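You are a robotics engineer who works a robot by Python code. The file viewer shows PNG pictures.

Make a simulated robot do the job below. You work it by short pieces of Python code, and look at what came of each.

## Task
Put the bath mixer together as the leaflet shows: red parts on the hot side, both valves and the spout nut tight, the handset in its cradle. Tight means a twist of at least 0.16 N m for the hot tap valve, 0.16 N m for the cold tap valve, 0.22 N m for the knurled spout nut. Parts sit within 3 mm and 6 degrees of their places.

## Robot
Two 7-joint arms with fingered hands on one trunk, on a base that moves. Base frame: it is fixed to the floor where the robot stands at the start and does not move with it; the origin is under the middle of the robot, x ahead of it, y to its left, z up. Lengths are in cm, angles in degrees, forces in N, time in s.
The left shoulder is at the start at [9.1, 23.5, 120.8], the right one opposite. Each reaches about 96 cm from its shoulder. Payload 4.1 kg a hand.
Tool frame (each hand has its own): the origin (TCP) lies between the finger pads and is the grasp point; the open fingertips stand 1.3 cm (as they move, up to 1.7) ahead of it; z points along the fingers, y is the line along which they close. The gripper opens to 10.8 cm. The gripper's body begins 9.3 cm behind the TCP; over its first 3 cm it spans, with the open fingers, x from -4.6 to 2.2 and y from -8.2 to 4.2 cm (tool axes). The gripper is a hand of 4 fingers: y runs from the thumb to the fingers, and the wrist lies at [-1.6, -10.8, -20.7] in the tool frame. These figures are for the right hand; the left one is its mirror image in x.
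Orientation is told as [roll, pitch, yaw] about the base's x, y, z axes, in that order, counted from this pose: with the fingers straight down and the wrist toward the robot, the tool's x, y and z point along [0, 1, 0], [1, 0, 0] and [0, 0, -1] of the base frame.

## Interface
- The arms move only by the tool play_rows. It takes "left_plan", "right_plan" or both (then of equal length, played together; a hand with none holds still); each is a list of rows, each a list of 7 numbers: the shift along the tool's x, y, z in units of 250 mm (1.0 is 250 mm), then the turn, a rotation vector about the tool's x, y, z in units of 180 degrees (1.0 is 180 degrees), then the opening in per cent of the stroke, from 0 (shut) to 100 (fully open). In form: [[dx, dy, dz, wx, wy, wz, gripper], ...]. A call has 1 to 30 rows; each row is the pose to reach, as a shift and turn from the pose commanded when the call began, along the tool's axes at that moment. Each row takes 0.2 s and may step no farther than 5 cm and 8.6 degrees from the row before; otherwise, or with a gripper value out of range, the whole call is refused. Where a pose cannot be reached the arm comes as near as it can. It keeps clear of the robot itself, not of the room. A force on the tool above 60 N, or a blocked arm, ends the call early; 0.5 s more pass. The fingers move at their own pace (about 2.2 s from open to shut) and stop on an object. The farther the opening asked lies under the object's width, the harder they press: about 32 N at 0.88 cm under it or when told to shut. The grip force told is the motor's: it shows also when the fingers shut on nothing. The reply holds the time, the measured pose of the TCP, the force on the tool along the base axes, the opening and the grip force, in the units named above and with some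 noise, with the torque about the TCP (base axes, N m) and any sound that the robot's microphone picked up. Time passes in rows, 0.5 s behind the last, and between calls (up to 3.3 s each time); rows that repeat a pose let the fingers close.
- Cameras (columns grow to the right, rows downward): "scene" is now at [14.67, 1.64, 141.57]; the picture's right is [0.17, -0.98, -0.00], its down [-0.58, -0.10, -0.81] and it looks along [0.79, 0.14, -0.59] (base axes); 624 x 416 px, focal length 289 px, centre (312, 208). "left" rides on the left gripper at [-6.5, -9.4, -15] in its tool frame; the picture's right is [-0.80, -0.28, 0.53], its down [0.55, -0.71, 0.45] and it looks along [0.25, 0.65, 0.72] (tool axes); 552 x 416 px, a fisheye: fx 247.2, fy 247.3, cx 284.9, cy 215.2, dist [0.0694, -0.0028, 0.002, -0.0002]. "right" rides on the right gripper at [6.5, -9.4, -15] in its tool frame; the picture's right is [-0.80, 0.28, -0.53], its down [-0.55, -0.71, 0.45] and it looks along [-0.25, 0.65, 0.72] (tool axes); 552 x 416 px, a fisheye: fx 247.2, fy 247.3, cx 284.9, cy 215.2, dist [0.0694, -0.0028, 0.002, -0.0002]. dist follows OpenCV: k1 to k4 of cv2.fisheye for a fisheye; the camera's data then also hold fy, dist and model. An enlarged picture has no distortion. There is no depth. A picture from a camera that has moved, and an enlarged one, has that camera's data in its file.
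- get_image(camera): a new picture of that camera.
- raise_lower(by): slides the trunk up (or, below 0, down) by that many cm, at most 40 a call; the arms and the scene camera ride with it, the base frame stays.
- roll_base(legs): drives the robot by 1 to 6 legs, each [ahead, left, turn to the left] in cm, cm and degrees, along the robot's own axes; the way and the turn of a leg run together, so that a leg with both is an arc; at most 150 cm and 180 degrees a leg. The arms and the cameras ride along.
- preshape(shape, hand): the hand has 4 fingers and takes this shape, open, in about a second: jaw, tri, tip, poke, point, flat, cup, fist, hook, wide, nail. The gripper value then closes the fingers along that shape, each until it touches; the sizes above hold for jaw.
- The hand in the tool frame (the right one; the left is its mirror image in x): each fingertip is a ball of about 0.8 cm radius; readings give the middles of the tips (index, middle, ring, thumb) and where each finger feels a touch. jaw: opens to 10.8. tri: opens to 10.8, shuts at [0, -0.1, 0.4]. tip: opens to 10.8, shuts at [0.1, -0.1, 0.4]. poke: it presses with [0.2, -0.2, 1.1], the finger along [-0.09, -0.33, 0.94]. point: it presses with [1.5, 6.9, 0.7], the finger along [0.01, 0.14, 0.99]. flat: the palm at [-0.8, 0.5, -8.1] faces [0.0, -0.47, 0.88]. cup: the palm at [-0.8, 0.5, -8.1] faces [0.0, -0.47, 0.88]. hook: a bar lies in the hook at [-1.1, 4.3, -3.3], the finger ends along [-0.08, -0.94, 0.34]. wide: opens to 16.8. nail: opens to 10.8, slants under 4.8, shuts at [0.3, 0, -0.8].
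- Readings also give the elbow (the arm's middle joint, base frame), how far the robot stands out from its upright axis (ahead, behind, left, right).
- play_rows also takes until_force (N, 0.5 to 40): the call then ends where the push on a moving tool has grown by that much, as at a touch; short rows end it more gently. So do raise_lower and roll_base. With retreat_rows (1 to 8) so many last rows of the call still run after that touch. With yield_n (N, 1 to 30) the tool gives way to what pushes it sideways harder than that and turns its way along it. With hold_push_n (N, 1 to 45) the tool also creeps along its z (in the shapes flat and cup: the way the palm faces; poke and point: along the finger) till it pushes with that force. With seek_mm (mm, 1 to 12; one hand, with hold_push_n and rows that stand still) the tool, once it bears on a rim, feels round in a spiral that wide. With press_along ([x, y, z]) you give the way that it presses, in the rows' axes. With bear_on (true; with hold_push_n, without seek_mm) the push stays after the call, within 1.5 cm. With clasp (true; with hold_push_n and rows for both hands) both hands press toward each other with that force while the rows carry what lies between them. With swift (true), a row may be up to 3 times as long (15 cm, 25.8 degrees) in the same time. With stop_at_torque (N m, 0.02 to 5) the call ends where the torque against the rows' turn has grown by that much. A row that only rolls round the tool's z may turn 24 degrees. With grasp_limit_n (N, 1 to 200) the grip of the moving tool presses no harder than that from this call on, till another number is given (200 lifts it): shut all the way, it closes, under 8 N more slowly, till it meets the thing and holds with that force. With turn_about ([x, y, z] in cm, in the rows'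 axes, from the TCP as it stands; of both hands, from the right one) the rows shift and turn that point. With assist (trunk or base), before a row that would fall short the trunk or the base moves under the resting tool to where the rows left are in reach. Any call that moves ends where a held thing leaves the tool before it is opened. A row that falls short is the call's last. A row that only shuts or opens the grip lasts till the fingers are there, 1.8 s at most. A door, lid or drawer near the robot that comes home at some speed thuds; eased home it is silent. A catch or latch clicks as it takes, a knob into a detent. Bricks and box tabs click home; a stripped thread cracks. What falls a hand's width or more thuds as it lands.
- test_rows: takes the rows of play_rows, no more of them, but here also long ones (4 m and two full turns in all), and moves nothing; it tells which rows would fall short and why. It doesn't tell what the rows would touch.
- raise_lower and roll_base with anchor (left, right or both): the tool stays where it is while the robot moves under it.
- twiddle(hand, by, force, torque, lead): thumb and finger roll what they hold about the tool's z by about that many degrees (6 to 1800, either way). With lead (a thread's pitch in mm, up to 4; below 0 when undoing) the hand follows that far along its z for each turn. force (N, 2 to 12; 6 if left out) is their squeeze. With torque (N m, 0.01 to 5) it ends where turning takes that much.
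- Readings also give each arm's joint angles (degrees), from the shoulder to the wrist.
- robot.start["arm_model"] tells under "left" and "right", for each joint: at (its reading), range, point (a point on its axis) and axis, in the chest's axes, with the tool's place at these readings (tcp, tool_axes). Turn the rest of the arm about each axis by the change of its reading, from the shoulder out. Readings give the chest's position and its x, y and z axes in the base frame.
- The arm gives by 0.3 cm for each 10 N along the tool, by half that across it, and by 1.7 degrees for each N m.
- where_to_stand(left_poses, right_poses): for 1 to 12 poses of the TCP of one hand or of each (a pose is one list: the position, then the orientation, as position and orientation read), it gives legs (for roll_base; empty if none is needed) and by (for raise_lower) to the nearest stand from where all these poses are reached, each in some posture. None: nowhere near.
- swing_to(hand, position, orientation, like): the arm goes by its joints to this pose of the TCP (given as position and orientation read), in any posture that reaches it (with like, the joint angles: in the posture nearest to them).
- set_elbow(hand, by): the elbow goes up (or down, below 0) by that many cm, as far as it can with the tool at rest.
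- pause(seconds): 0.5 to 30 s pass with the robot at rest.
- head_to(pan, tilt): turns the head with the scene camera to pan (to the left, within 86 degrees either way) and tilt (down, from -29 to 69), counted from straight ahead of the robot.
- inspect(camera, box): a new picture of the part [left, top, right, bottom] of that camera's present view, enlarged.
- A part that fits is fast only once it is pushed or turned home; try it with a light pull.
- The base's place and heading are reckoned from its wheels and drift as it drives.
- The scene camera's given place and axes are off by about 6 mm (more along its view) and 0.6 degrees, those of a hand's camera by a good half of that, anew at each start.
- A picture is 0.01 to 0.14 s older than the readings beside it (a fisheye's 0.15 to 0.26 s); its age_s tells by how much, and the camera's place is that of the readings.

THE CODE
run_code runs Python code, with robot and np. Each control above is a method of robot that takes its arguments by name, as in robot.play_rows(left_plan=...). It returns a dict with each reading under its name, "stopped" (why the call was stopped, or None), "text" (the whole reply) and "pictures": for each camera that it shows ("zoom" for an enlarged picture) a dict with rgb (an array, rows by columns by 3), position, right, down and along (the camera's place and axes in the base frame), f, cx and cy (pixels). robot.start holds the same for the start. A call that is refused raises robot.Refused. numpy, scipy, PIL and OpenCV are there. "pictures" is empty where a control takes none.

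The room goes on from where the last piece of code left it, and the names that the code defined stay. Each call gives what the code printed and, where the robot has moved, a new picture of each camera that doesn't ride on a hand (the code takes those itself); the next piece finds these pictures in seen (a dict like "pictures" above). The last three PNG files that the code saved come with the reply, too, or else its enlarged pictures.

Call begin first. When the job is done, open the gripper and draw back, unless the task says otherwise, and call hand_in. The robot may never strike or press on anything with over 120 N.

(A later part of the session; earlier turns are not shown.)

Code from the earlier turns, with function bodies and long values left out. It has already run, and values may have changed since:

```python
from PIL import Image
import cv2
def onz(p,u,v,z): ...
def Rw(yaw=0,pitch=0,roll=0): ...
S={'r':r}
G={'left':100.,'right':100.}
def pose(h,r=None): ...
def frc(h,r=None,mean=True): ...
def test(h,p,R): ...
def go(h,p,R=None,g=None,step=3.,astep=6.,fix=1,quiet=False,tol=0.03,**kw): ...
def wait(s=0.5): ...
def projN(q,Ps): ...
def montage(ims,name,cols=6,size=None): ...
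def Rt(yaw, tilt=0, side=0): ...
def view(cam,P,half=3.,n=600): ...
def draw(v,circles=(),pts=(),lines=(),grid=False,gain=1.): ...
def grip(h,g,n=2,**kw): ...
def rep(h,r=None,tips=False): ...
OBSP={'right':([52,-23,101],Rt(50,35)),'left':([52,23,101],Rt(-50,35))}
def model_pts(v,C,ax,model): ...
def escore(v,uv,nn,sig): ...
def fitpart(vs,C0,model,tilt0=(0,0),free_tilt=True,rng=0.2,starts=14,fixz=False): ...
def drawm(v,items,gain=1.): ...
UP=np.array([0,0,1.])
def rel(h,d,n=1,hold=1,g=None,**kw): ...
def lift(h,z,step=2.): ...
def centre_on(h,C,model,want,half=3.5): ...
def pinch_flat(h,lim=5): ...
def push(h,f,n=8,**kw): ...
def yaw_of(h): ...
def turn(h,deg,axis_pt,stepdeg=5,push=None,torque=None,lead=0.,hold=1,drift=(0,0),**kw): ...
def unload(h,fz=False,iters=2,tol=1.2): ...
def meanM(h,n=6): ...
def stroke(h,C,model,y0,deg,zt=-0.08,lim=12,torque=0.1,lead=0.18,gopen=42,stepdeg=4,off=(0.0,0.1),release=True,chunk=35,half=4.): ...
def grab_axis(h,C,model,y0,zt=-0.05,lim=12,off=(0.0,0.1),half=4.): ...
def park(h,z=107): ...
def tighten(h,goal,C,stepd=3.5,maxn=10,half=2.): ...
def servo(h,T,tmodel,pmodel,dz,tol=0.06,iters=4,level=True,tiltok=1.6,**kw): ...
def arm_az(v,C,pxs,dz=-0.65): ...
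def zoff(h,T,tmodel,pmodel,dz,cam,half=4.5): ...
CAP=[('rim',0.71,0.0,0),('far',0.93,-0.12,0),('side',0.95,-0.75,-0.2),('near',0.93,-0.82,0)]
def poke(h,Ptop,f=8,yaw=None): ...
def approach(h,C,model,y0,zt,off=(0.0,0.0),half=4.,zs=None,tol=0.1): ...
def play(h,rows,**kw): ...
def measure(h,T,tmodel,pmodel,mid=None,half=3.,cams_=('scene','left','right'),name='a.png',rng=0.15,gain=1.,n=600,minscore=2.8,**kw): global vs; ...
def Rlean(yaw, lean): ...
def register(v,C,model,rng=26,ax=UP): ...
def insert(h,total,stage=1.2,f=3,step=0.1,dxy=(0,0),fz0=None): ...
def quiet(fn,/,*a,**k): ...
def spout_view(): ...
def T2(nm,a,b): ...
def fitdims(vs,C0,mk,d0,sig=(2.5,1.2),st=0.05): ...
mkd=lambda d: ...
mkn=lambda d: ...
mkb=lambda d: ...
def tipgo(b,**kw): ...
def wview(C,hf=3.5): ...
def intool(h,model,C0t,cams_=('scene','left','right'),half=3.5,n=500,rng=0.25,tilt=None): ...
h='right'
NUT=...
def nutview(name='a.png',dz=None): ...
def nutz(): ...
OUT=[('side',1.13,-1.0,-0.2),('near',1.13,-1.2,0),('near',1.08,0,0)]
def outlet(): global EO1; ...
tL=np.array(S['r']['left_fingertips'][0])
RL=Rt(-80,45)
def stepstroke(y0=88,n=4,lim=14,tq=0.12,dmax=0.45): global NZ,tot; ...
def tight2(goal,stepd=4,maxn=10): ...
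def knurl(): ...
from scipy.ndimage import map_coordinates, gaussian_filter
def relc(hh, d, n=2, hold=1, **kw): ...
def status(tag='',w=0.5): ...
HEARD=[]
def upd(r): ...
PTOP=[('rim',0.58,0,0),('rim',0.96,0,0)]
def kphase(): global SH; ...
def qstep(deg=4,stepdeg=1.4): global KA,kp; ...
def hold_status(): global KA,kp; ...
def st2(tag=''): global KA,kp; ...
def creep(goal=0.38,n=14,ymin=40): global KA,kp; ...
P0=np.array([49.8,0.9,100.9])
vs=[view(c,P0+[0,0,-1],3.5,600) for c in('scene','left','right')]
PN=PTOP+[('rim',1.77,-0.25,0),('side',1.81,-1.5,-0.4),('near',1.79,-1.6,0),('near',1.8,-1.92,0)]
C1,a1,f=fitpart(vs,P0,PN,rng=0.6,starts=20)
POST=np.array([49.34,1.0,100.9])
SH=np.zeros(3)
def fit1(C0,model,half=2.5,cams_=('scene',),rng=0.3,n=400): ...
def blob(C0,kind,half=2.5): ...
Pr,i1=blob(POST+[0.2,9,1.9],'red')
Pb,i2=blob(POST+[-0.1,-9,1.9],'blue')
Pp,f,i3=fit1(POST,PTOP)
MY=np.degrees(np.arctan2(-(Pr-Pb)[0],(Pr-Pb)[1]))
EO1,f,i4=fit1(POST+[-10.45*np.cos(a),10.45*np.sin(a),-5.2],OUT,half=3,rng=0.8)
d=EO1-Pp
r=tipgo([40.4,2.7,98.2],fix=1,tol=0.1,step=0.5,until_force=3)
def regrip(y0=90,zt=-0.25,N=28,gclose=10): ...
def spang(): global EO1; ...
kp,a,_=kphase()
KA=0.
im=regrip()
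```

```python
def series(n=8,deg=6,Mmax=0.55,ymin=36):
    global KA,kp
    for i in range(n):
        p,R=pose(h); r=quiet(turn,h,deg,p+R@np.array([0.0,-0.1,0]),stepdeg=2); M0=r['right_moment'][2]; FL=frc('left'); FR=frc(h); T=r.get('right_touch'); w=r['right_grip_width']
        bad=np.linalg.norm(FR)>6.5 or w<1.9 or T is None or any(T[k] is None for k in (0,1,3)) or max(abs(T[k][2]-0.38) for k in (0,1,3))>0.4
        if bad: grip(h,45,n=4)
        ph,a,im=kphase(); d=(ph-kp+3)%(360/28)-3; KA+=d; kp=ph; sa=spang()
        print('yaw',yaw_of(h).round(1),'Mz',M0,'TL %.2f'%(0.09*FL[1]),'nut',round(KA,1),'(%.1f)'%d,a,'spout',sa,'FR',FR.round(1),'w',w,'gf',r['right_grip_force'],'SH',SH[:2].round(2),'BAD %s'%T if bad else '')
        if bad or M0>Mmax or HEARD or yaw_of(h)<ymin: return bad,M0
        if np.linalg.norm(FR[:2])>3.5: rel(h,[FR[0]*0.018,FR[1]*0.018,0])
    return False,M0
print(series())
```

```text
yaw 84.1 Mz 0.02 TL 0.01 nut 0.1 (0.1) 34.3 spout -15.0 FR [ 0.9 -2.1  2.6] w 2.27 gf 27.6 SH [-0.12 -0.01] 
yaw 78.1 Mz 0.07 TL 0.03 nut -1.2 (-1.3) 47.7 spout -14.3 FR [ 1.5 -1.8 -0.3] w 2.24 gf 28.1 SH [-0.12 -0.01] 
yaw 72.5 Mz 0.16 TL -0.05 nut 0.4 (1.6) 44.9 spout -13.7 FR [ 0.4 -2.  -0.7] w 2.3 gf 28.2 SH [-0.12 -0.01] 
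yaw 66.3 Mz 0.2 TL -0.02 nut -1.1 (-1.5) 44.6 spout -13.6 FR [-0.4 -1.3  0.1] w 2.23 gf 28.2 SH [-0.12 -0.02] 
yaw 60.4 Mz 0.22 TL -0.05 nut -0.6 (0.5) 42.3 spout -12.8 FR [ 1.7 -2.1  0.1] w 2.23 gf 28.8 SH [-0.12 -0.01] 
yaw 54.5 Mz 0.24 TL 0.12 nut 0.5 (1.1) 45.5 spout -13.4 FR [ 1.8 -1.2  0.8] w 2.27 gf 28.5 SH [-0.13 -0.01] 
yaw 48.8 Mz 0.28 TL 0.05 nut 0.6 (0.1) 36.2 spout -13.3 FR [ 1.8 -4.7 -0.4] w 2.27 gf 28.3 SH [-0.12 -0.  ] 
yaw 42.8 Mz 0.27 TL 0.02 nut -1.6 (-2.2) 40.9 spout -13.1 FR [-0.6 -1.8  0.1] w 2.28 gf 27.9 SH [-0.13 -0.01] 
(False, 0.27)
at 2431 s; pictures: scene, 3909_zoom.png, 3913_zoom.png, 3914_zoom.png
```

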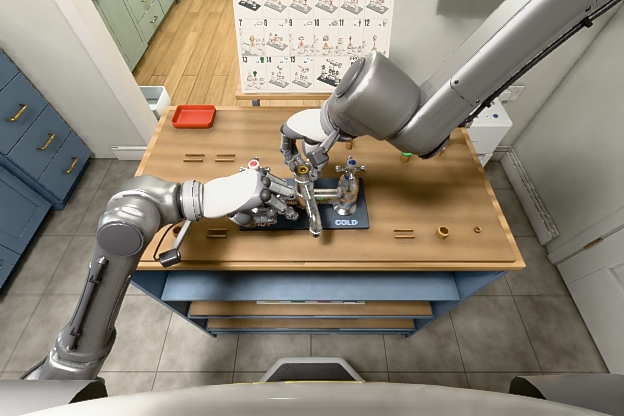

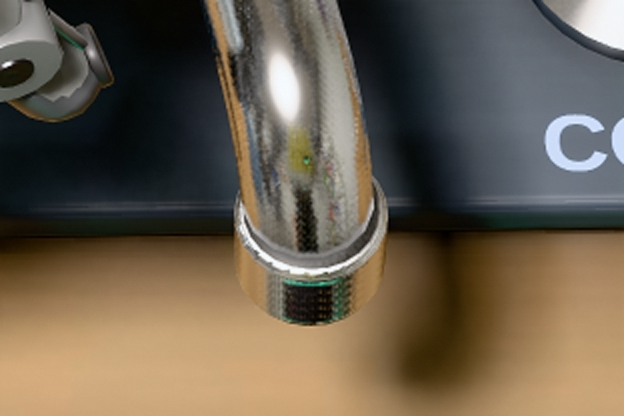

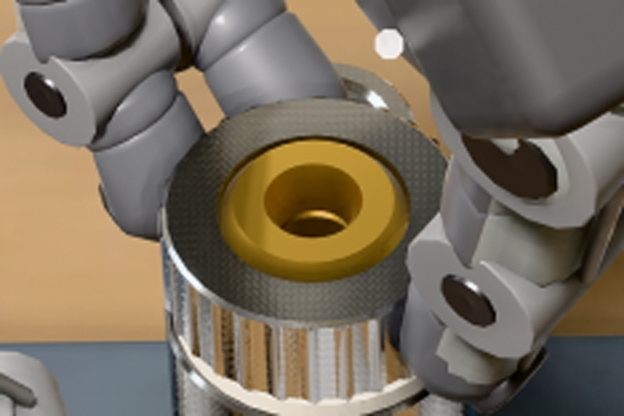

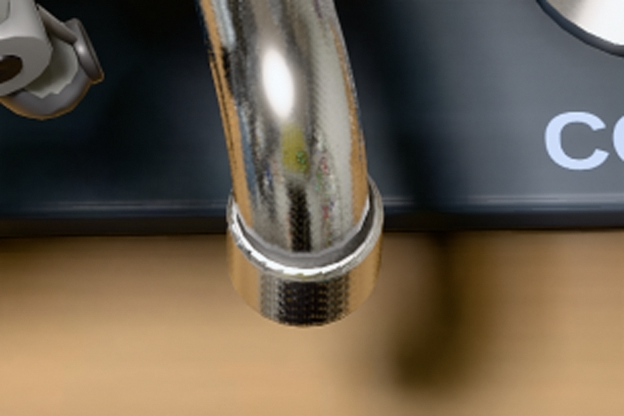

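```python
def unwrap_strip(v,C,az0,half=45,r=1.82,z0=-1.95,z1=-1.25,sc=8):
    th=np.radians(az0+np.arange(-half,half,1/sc)); zz=np.arange(z1,z0,-0.01)
    P=np.stack([C[0]+r*np.cos(th)[None]+0*zz[:,None],C[1]+r*np.sin(th)[None]+0*zz[:,None],C[2]+zz[:,None]+0*th[None]],-1)
    uv=projN(v,P.reshape(-1,3)).reshape(len(zz),len(th),2).astype(np.float32)
    return cv2.remap(v['rgb'],uv[...,0],uv[...,1],cv2.INTER_LINEAR),th
def kphase():
    global SH
    v=view('scene',POST+SH+[0,0,-0.7],2.4,700)
    C1,a1,f=fitpart([v],POST+SH,PTOP,free_tilt=False,fixz=True,rng=0.12,starts=4)
    if f>3: SH=C1-POST
    im,th=unwrap_strip(v,POST+SH,172,half=25.7*1.25)
    a=im.astype(float); wh=np.clip((a.min(2)-150)/30,0,1); wh=gaussian_filter(wh,1)
    # top edge of the white band, per column
    rows=wh.mean(1); j=int(np.argmax(rows)); s=wh[max(0,j-22):j+1].sum(0); s=s-np.polyval(np.polyfit(th,s,2),th); s=np.clip(s,-6,6)
    c=np.mean(s*np.exp(-1j*28*th))
    return round((np.degrees(np.angle(c))/28)%(360/28),1),round(abs(c),1),im
def handpic():
    p,R=pose(h); return view('right',p+R@np.array([0,-0.1,0.5]),2.2,420)['rgb']
kp,a,im=kphase(); print(kp,a); ims=[im]; hp=[handpic()]
for i in range(2):
    p,R=pose(h); r=quiet(turn,h,4,p+R@np.array([0.0,-0.1,0]),stepdeg=2); ph,a,im=kphase(); ims.append(im); hp.append(handpic()); print(yaw_of(h),r['right_moment'],frc(h).round(1),ph,a,spang())
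grip(h,45,n=4); ph,a,im=kphase(); ims.append(im); print('open',ph,a,spang())
Image.fromarray(np.vstack(ims)).resize((2*ims[0].shape[1],2*len(ims)*ims[0].shape[0])).save('a.png'); montage(hp,'b.png',cols=3)
```

```text
7.8 1.7
38.800000000000004 [0.06, -0.02, 0.23] [-0.7 -3.5  2. ] 12.1 1.8 -12.3
34.3 [-0.02, 0.0, 0.24] [-0.1 -4.4  1.1] 2.2 1.2 -12.7
open 2.2 1.4 -12.9
at 2435 s; pictures: scene, a.png, b.png
```

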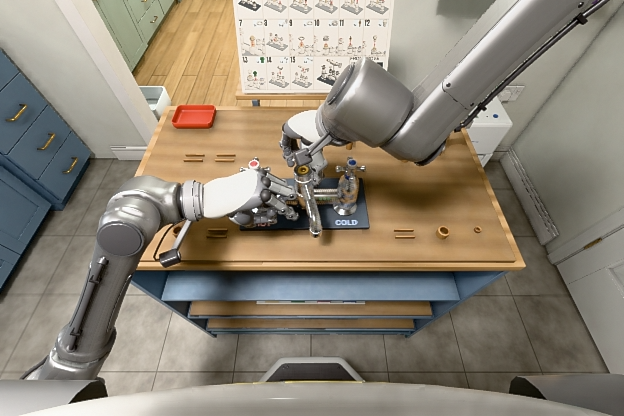

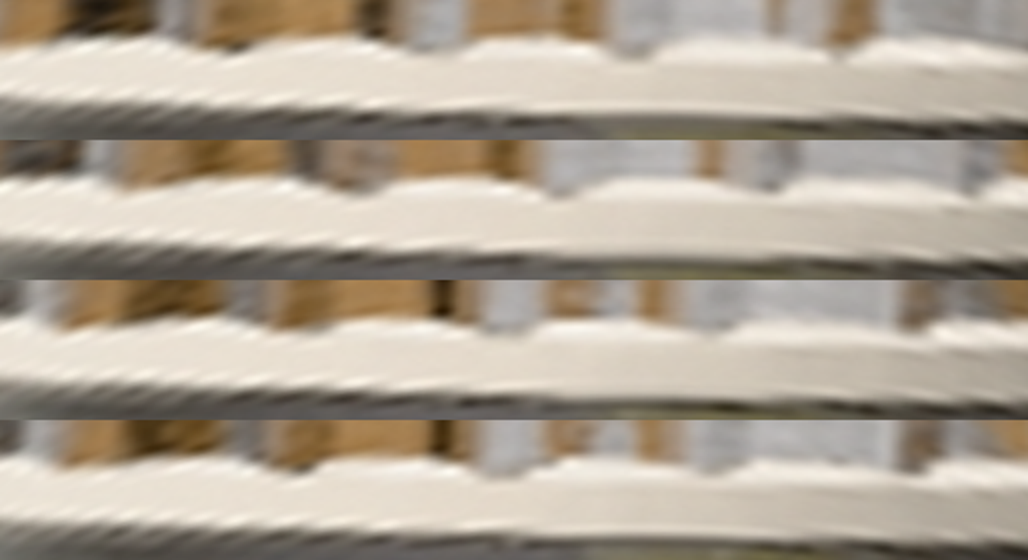

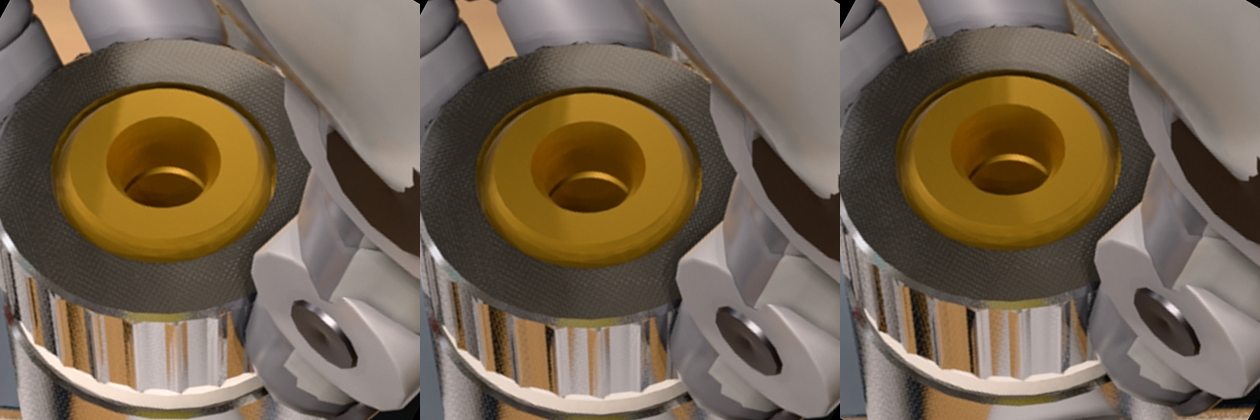

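```python
def nutheight():
    v=view('scene',POST+SH+[0,0,-0.7],2.4,700); C,a,f=fitpart([v],POST+SH,PTOP,free_tilt=False,fixz=True,rng=0.1,starts=4)
    zs=np.arange(-0.45,-0.05,0.005); sc=[escore(v,*model_pts(v,C+[0,0,z],UP,[('rim',1.15,0,0),('far',1.77,-0.03,0)]),1.2) for z in zs]; return round(zs[int(np.argmax(sc))],3)
print('nut top',nutheight())
KA=50.
im=regrip(); kp=kphase()[0]
print(series(n=9))
if G[h]<40: grip(h,45,n=4)
print('nut top',nutheight()); Image.fromarray(kphase()[2]).save('a.png')
```

```text
nut top -0.145
right t 2446.1 p [ 49.27   1.04 100.44] o [ 0.2 -0.1 89.7] F [-1.  -1.9  0. ] M [ 0.    0.   -0.07] w 2.41 gf 28.4 stop None
    | right_touch: [[0.8, 1.52, 0.39], [-0.78, 1.56, 0.4], -, [-0.18, -1.81, 0.28]]
yaw 84.4 Mz 0.22 TL -0.05 nut 50.4 (0.4) 1.3 spout -12.8 FR [-2.5 -0.9 -0.8] w 2.37 gf 28.0 SH [-0.12 -0.  ] 
yaw 78.3 Mz 0.22 TL -0.01 nut 52.9 (2.5) 1.1 spout -12.0 FR [-3.1 -0.4 -0.3] w 2.31 gf 28.4 SH [-0.12 -0.01] 
yaw 72.9 Mz 0.36 TL -0.11 nut 55.3 (2.4) 1.6 spout -11.6 FR [-4.6  0.  -0.8] w 2.27 gf 28.3 SH [-0.11  0.  ] 
yaw 66.9 Mz 0.46 TL 0.02 nut 58.9 (3.6) 1.8 spout -11.9 FR [-3.9  0.5  0.1] w 2.26 gf 28.5 SH [-0.12 -0.  ] 
yaw 59.7 Mz 0.06 TL -0.07 nut 67.2 (8.3) 1.2 spout -10.4 FR [-2.7 -2.5  6.6] w 1.92 gf 28.2 SH [-0.11  0.  ] BAD [[0.95, 1.39, 0.42], [-0.67, 1.63, 1.24], None, [-0.05, -1.68, 0.17]]
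(np.True_, 0.06)
nut top -0.155
at 2457 s; pictures: scene, a.png
```

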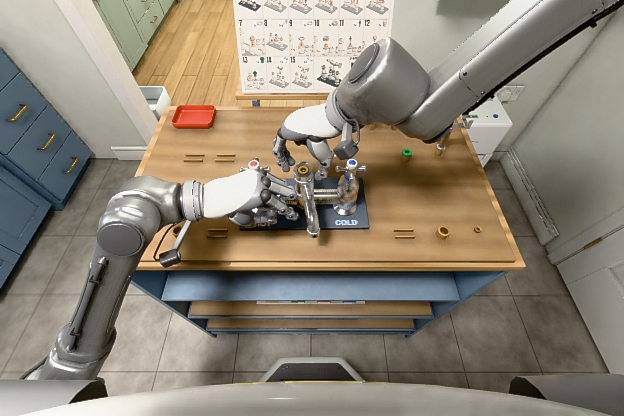

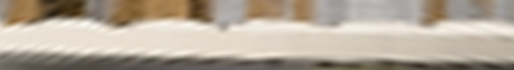

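```python
im=regrip(zt=-0.32); kp=kphase()[0]
print(series(n=9,deg=5,Mmax=0.5))
if G[h]<40: grip(h,45,n=4)
ph,a,im=kphase(); print('open: knurl',ph,kp,'nut top',nutheight(),'spout',spang()); Image.fromarray(im).save('a.png')
```

```text
right t 2467.3 p [ 49.17   1.25 100.35] o [ 0.3 -0.2 90. ] F [ 1.6 -2.   0.2] M [ 0.01 -0.01  0.09] w 2.41 gf 28.2 stop None
    | right_touch: [[0.85, 1.32, 0.45], [-0.82, 1.35, 0.34], -, [-0.1, -1.92, 0.29]]
yaw 85.5 Mz 0.31 TL -0.05 nut 68.0 (0.8) 1.4 spout -10.0 FR [ 2.8 -1.7  0.3] w 2.35 gf 27.4 SH [-0.11  0.01] 
yaw 80.9 Mz 0.45 TL 0.03 nut 69.4 (1.4) 1.3 spout -9.0 FR [ 4.2 -2.1  2.6] w 2.32 gf 28.1 SH [-0.13  0.01] 
yaw 76.0 Mz 0.49 TL -0.09 nut 71.9 (2.5) 1.3 spout -7.1 FR [ 3.5 -1.5  3.4] w 2.31 gf 28.2 SH [-0.12  0.01] 
yaw 70.6 Mz 0.39 TL -0.04 nut 73.7 (1.8) 1.4 spout -5.4 FR [ 4.1 -2.2  0.4] w 2.31 gf 28.0 SH [-0.12  0.  ] 
yaw 65.8 Mz 0.51 TL -0.01 nut 75.2 (1.6) 1.5 spout -3.9 FR [ 4.9 -2.2  2.3] w 2.34 gf 28.3 SH [-0.12  0.01] 
(False, 0.51)
open: knurl 1.6 1.5 nut top -0.145 spout -3.3
at 2479 s; pictures: scene, a.png
```

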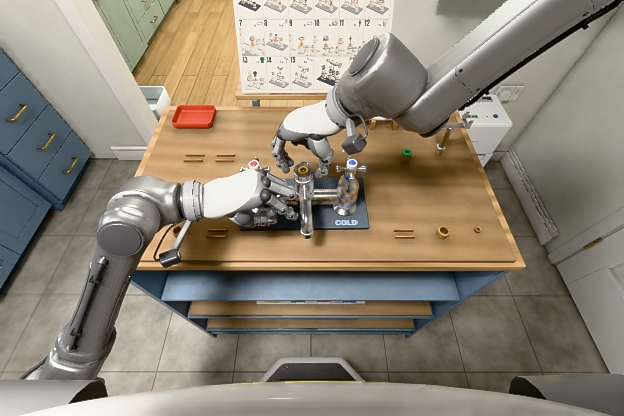

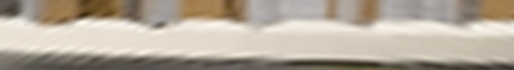

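```python
def mixer():
    global MY
    Pr,i1=blob(POST+[-0.2,9,1.9],'red'); Pb,i2=blob(POST+[-0.1,-9,1.9],'blue'); Pp,f,i3=fit1(POST+SH,PTOP)
    MY=np.degrees(np.arctan2(-(Pr-Pb)[0],(Pr-Pb)[1])); print(Pr.round(2),Pb.round(2),Pp.round(2),'mixer yaw',round(MY,2),'spout',spang()); return [i1,i2,i3]
montage(mixer()+[view('scene',POST+[-4,0,-6],15,400)['rgb']],'a.png',cols=4)
```

```text
[ 49.01   9.93 102.8 ] [ 49.17  -7.99 102.8 ] [ 49.22   1.01 100.9 ] mixer yaw 0.53 spout -3.4
at 2479 s; pictures: a.png
```

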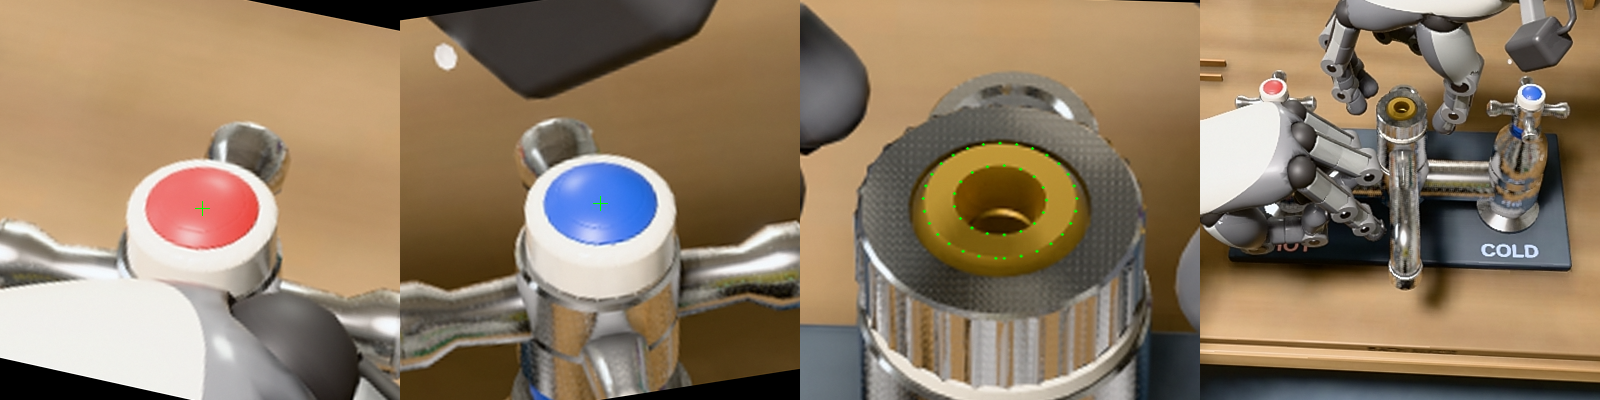

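```python
im=regrip(zt=-0.32); kp=kphase()[0]
print(series(n=7,deg=5,Mmax=0.56))
if G[h]<40: grip(h,45,n=4)
ph,a,im=kphase(); print('open: knurl',ph,kp,'nut top',nutheight(),'spout',spang(),frc('left')); Image.fromarray(im).save('a.png')
```

```text
right t 2490.7 p [ 49.13   1.24 100.28] o [ 0.1  0.1 90.1] F [ 1.8 -1.5 -0. ] M [-0.02 -0.05  0.04] w 2.43 gf 27.7 stop None
    | right_touch: [[0.61, 1.62, 0.41], [-0.66, 1.56, 0.47], -, [-0.15, -1.76, 0.27]]
yaw 85.4 Mz 0.29 TL -0.03 nut 76.0 (0.8) 1.5 spout -2.8 FR [-0.3 -1.1 -0.1] w 2.42 gf 28.1 SH [-0.13  0.01] 
yaw 80.5 Mz 0.02 TL 0.02 nut 76.6 (0.6) 1.5 spout -2.1 FR [ 1.9 -3.1  2.3] w 2.23 gf 28.3 SH [-0.14  0.02] BAD [[0.95, 1.35, 0.38], [-0.47, 1.42, 0.97], None, [-0.05, -1.95, 0.31]]
(True, 0.02)
open: knurl 3.3 3.3 nut top -0.155 spout -2.0 [ 0.008 -0.011  0.01 ]
at 2496 s; pictures: scene, a.png
```

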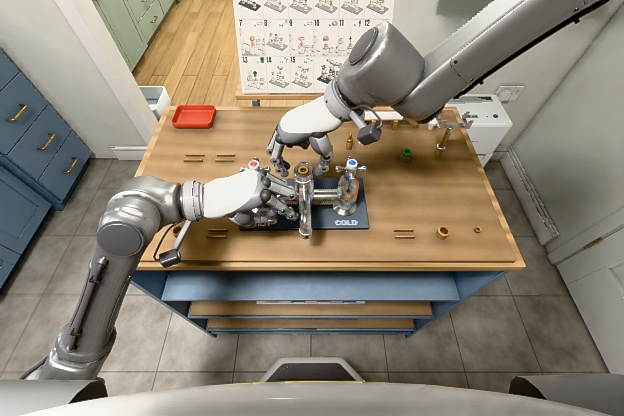

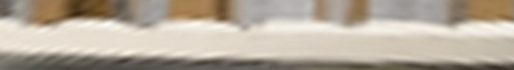

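```python
im=regrip(zt=-0.45,N=27); kp=kphase()[0]
print(series(n=7,deg=5,Mmax=0.56))
if G[h]<40: grip(h,45,n=4)
ph,a,im=kphase(); print('open: knurl',ph,kp,'nut top',nutheight(),'spout',spang(),frc('left')); Image.fromarray(im).save('a.png')
```

```text
right t 2506.0 p [ 49.23   1.09 100.63] o [-0.5 -0.1 89.7] F [-0.3 -3.9  7. ] M [ 0.07 -0.07 -0.15] w 2.07 gf 27.2 stop None
    | right_touch: [[0.94, 1.68, 0.78], [-0.77, 1.59, 1.09], -, [-0.05, -1.65, 0.24]]
yaw 86.7 Mz 0.33 TL -0.05 nut 75.8 (-0.8) 1.3 spout -2.8 FR [-3.1 -5.9 12.2] w 1.87 gf 26.9 SH [-0.15  0.08] BAD [[0.91, 1.45, 0.79], [-0.71, 1.63, 1.13], None, [0.09, -1.81, 0.2]]
(np.True_, 0.33)
open: knurl 0.5 0.4 nut top -0.155 spout -2.8 [ 0.035 -0.036  0.02 ]
at 2511 s; pictures: scene, a.png
```

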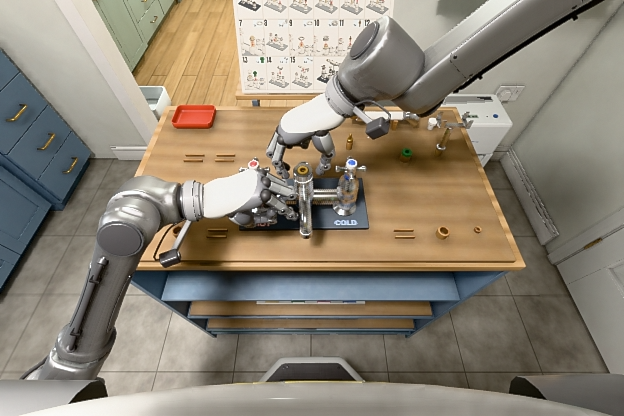

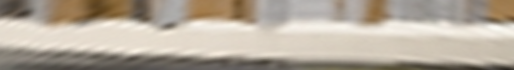

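```python
im=regrip(y0=86,zt=-0.22,N=26); kp=kphase()[0]
T=S['r'].get('right_touch'); good=np.linalg.norm(frc(h))<4 and max(abs(T[k][2]-0.38) for k in (0,1,3))<0.25
if good: print(series(n=7,deg=5,Mmax=0.54))
if G[h]<40: grip(h,45,n=4)
ph,a,im=kphase(); print('open: knurl',ph,kp,'nut top',nutheight(),'spout',spang(),frc('left')); Image.fromarray(im).save('a.png')
```

```text
right t 2518.0 p [ 49.2    1.22 100.38] o [ 0.  -0.2 86. ] F [-0.  -1.5 -0. ] M [ 0.02 -0.01  0.04] w 2.34 gf 25.9 stop None
    | right_touch: [[0.76, 1.54, 0.36], [-0.67, 1.5, 0.41], -, [-0.18, -1.76, 0.35]]
yaw 81.5 Mz 0.22 TL 0.10 nut 76.2 (0.4) 1.3 spout -2.5 FR [ 0.  -1.8  0.9] w 2.29 gf 25.6 SH [-0.15  0.08] 
yaw 76.1 Mz 0.04 TL -0.09 nut 80.2 (4.0) 1.2 spout -1.9 FR [ 5.3 -0.6  1. ] w 1.92 gf 25.8 SH [-0.14  0.08] BAD [[0.99, 1.4, 0.44], [-0.43, 1.44, 1.13], None, [0.03, -1.7, 0.28]]
(True, 0.04)
open: knurl 4.9 4.9 nut top -0.16 spout -2.0 [-0.067 -0.161 -0.1  ]
at 2524 s; pictures: scene, a.png
```

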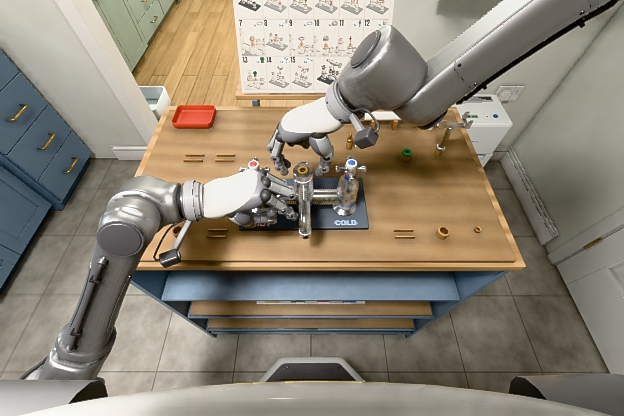

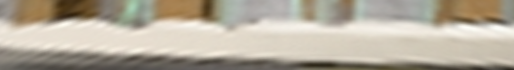

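```python
for y0 in (72,60):
    im=regrip(y0=y0,zt=-0.25,N=27); kp=kphase()[0]
    T=S['r'].get('right_touch'); good=np.linalg.norm(frc(h))<4 and all(T[k] is not None and abs(T[k][2]-0.38)<0.25 for k in (0,1,3))
    if good: print(series(n=10,deg=3,Mmax=0.52,ymin=32))
    if G[h]<40: grip(h,45,n=4)
    ph,a,im=kphase(); print('open: knurl',ph,kp,'nut top',nutheight(),'spout',spang(),frc('left'))
Image.fromarray(im).save('a.png')
```

```text
right t 2532.1 p [ 49.35   1.   100.44] o [ 0.1  0.2 72.2] F [ 3.6 -0.1  0.4] M [0.05 0.   0.12] w 2.43 gf 27.4 stop None
    | right_touch: [[0.87, 1.53, 0.37], [-0.78, 1.51, 0.33], -, [0.04, -1.66, 0.26]]
yaw 69.4 Mz 0.33 TL -0.05 nut 81.1 (0.9) 1.2 spout -1.5 FR [ 2.6 -2.1  0.7] w 2.39 gf 26.1 SH [-0.16  0.09] 
yaw 66.9 Mz 0.41 TL 0.09 nut 81.7 (0.6) 1.3 spout -0.9 FR [ 4.4 -2.2  0.5] w 2.37 gf 27.0 SH [-0.15  0.08] 
yaw 63.4 Mz 0.37 TL 0.10 nut 84.3 (2.6) 1.1 spout 0.3 FR [ 1.  -3.6  1.5] w 2.37 gf 27.3 SH [-0.15  0.09] 
yaw 60.5 Mz 0.37 TL 0.41 nut 84.5 (0.2) 1.1 spout -0.1 FR [ 4.1 -1.4  2.4] w 2.31 gf 27.2 SH [-0.16  0.09] 
yaw 57.8 Mz 0.49 TL 0.35 nut 84.7 (0.2) 1.2 spout -0.4 FR [ 2.7 -1.   3.1] w 2.32 gf 27.2 SH [-0.16  0.08] 
yaw 55.0 Mz 0.6 TL 0.38 nut 84.8 (0.1) 1.1 spout -0.5 FR [ 4.2 -2.6  2.2] w 2.31 gf 27.4 SH [-0.17  0.08] 
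(False, 0.6)
open: knurl 9.0 9.6 nut top -0.14 spout -1.2 [-0.221  2.114 -0.08 ]
right t 2555.2 p [ 49.26   1.2  100.42] o [ 0.1  0.  60.1] F [-2.3 -2.4  0.2] M [-0.03 -0.05  0.  ] w 2.18 gf 27.1 stop None
    | left_touch: [[-0.55, 0.42, 1.07], -, -, -]
    | right_touch: [[0.79, 1.26, 0.57], [-0.84, 1.3, 0.33], -, [-0.11, -1.96, 0.32]]
yaw 57.4 Mz 0.06 TL 0.06 nut 84.7 (-0.1) 1.0 spout -1.6 FR [-1.9  0.4  0.1] w 2.12 gf 26.3 SH [-0.15  0.09] 
yaw 54.2 Mz -0.04 TL -0.11 nut 86.6 (1.9) 1.4 spout -3.8 FR [-2.  -2.8 -1.8] w 1.62 gf 24.4 SH [-0.13  0.14] BAD None
(True, -0.04)
open: knurl 10.8 10.8 nut top -0.15 spout -3.8 [ 0.043 -0.048  0.02 ]
at 2560 s; pictures: scene, a.png
```

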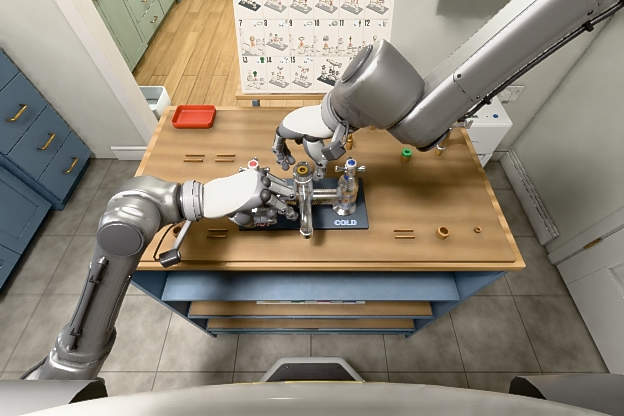

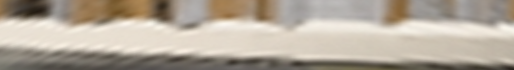

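```python
wait(1); rep(h,tips=True); mixer()
im=regrip(y0=74,zt=-0.25,N=27); kp=kphase()[0]
T=S['r'].get('right_touch'); good=np.linalg.norm(frc(h))<4.5 and all(T[k] is not None and abs(T[k][2]-0.38)<0.2 for k in (0,1,3)) and S['r']['right_grip_width']>2.28
print(good)
if good:
    for i in range(8):
        bad,M=series(n=1,deg=3)
        if bad or M>0.52 or (spang()>-0.5 and M>0.35): break
if G[h]<40: grip(h,45,n=4)
ph,a,im=kphase(); print('open: knurl',ph,kp,'nut top',nutheight(),'spout',spang(),frc('left'))
montage(mixer(),'a.png',cols=3)
```

```text
right t 2561.2 p [ 49.34   1.27 100.64] o [ 0.1  0.2 54.2] F [ 0.3 -0.   0.3] M [ 0.03 -0.    0.  ] w 4.85 gf 0.0 stop None
    tips [[0.99, 3.22, 0.43], [-0.91, 3.23, 0.41], [-2.74, -0.77, -5.99], [-0.33, -3.23, 0.3]] q [118.2, 44.9, -130.8, 131.0, 18.4, -23.9, 105.7]
[ 49.02  10.06 102.8 ] [ 49.13  -7.77 102.8 ] [ 49.21   1.14 100.9 ] mixer yaw 0.37 spout -4.0
right t 2568.8 p [ 49.24   1.34 100.41] o [ 0.1 -0.2 73.9] F [ 0.2 -2.3  0. ] M [ 0.02 -0.02  0.06] w 2.43 gf 26.9 stop None
    | right_touch: [[0.82, 1.42, 0.41], [-0.86, 1.47, 0.42], -, [-0.17, -1.87, 0.32]]
True
yaw 71.5 Mz 0.09 TL -0.03 nut 86.6 (0.0) 1.2 spout -3.9 FR [-1.1 -2.8  0.2] w 2.43 gf 26.6 SH [-0.13  0.14] 
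yaw 68.5 Mz 0.15 TL 0.07 nut 87.1 (0.5) 1.3 spout -3.6 FR [-3.  -2.1 -0.2] w 2.41 gf 26.6 SH [-0.13  0.14] 
yaw 65.5 Mz 0.2 TL -0.06 nut 87.6 (0.5) 1.4 spout -3.1 FR [-0.1  1.5 -0.2] w 2.4 gf 26.9 SH [-0.12  0.15] 
yaw 62.6 Mz 0.22 TL 0.10 nut 88.2 (0.6) 1.2 spout -2.5 FR [-0.1  2.9  2.4] w 2.4 gf 26.5 SH [-0.13  0.14] 
yaw 58.9 Mz -0.01 TL -0.00 nut 89.0 (0.8) 1.1 spout -2.2 FR [-4.1  1.9  6.1] w 2.03 gf 27.3 SH [-0.08  0.12] BAD [[0.9, 1.24, 0.34], [-0.51, 1.7, 0.98], None, [-0.11, -1.69, 0.22]]
open: knurl 0.5 0.5 nut top -0.145 spout -2.2 [-0.028  0.015  0.09 ]
[ 49.07  10.04 102.8 ] [ 49.17  -7.83 102.8 ] [ 49.26   1.12 100.9 ] mixer yaw 0.31 spout -2.2
at 2578 s; pictures: scene, a.png
```

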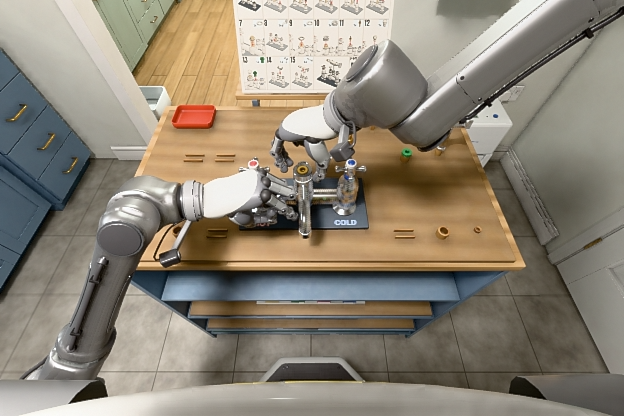

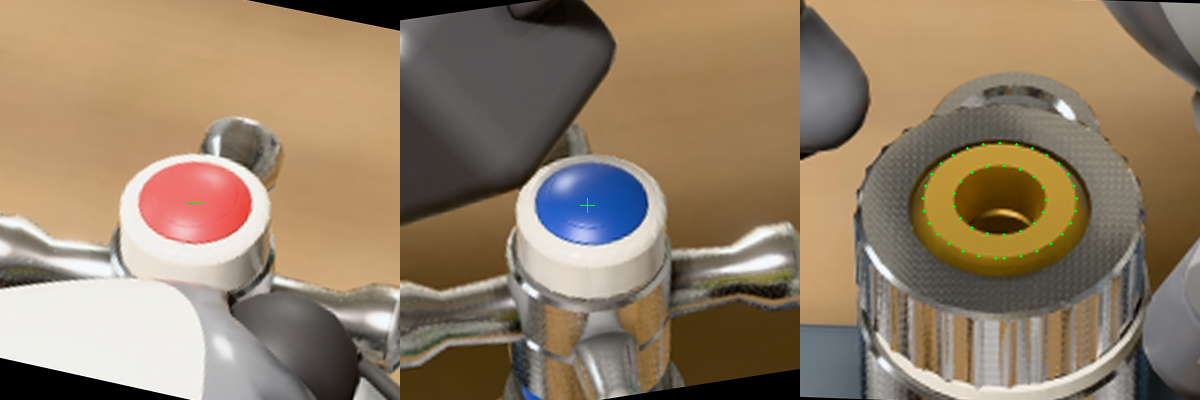

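```python
POST=POST+SH; SH=np.zeros(3); print(POST)
lift(h,110); grip(h,15,n=4)
RC=Rt(-5,58); coff=RC@np.array([6.5,-9.4,-15]); print(coff)
def camgo(c,**kw): return go(h,np.array(c,float)-coff,RC,**kw)
for c in ([38.5,-10,108],[38.5,-10,99.3],[38.5,-10,95]): print(np.array(c)-coff,test(h,np.array(c)-coff,RC).split('\n')[0][:170])
```

```text
[ 49.264   1.123 100.9  ]
[-17.068   8.018  -0.023]
[ 55.568 -18.018 108.023] right hand would fall short: row 4, 5, 6, 7, 8 (row 4: joint 3, 4 at its end (1 is at the shoulder); short by 1.1 cm and 4.0 degrees; another posture of the arm reaches t
[ 55.568 -18.018  99.323] every row is in reach
[ 55.568 -18.018  95.023] every row is in reach
at 2582 s; pictures: scene
```

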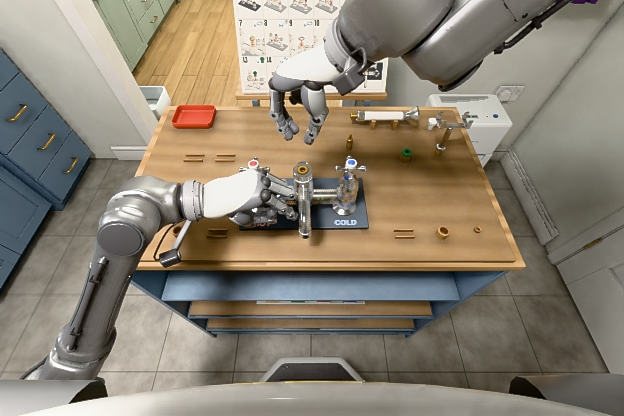

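```python
def safe(hh,p,R,**kw):
    t=test(hh,p,R).split('\n')[0]
    if 'every row' not in t: print(t[:220]); raise RuntimeError('not in reach')
    return go(hh,p,R,fix=0,quiet=True,**kw)
safe(h,[56,-20,110],Rw(60)); safe(h,[56,-21,103],Rt(40,35)); rep(h,tips=True); print(S['r']['right_elbow'])
r=safe(h,np.array([38.5,-11,100.5])-coff,RC,step=1.5,until_force=4); rep(h,tips=True); print(S['r']['right_elbow'])
r=camgo([38.5,-9.5,99.15],step=0.6,until_force=4); wait(1)
v=view(h,POST+[0,0,-1.7],2.3,1200); print(v['position']); Image.fromarray(v['rgb'][300:900]).save('a.png')
```

```text
right t 2586.9 p [ 55.94 -20.89 102.95] o [ -0.1 -35.   40.1] F [0.3 0.4 0.1] M [-0.02 -0.04  0.  ] w 1.61 gf 0.1 stop None
    | left_touch: [[-0.62, 0.44, 1.14], -, -, -]
    tips [[0.94, 1.58, 0.43], [-0.89, 1.61, 0.38], [-2.69, -0.81, -6.08], [0.02, -1.7, 0.24]] q [29.7, 82.1, -54.2, 129.4, -12.5, -15.0, 86.0]
[52.27, -58.25, 117.72]
right t 2589.2 p [ 55.53 -18.91 100.3 ] o [ -0.4 -57.9  -4.5] F [0.5 0.3 0.4] M [0.   0.01 0.  ] w 1.61 gf 0.1 stop None
    tips [[0.94, 1.58, 0.43], [-0.89, 1.61, 0.38], [-2.69, -0.81, -6.08], [0.02, -1.7, 0.24]] q [15.7, 44.1, -55.5, 128.7, -56.5, -73.6, 84.9]
[50.32, -45.95, 94.79]
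right t 2591.2 p [ 55.65 -17.55  99.34] o [ -0.1 -58.1  -5. ] F [0.3 0.2 0.5] M [-0.01 -0.01 -0.03] w 1.61 gf 0.0 stop None
[38.276 -9.621 99.469]
at 2592 s; pictures: scene, a.png
```

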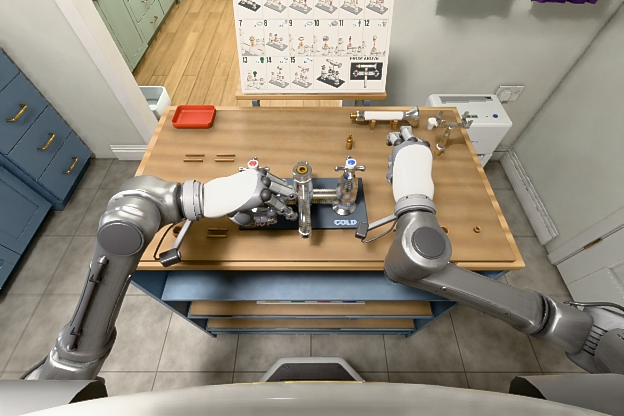

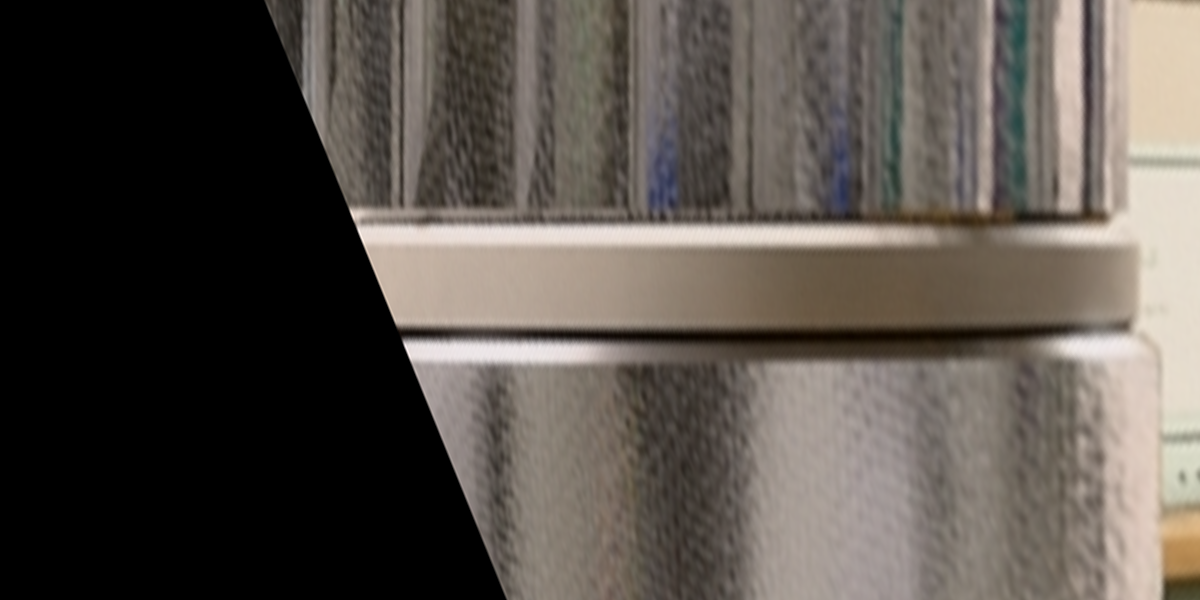

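```python
RC=Rt(8,58); coff=RC@np.array([6.5,-9.4,-15])
r=safe(h,np.array([37.5,-11.5,100.6])-coff,RC,step=0.8,until_force=4); wait(1); rep(h)
v1=view(h,POST+[0,0,-1.0],2.3,1200); print(v1['position'])
r=safe(h,np.array([37.5,-11.5,97.8])-coff,RC,step=0.8,until_force=4); wait(1)
v2=view(h,POST+[0,0,-3.0],3.6,1200); print(v2['position'])
def ruler(v,zs,r_):
    im=v['rgb'].copy(); u=v['position']-POST; u[2]=0; u/=np.linalg.norm(u)
    for z in zs:
        q=projN(v,POST+u*r_+[0,0,z]); x,y=int(q[0]),int(round(q[1])); big=abs(z*2-round(z*2))<1e-6
        cv2.line(im,(x-(25 if big else 10),y),(x,y),(0,255,0),1)
        if big: cv2.putText(im,'%.1f'%z,(x-80,y+5),cv2.FONT_HERSHEY_SIMPLEX,0.6,(0,255,0),1)
    return im
Image.fromarray(ruler(v2,np.arange(-6.3,0.01,0.1),1.8)).save('b.png'); Image.fromarray(ruler(v1,np.arange(-2.4,0.21,0.1),1.8)[200:1000]).save('a.png')
```

```text
right t 2594.6 p [ 55.77 -15.34 100.47] o [  0.5 -58.    7.8] F [-0.2 -0.1 -0.1] M [0.02 0.02 0.03] w 1.61 gf 0.0 stop None
[ 37.049 -11.544 100.67 ]
[ 37.043 -11.643  98.05 ]
at 2597 s; pictures: scene, b.png, a.png
```

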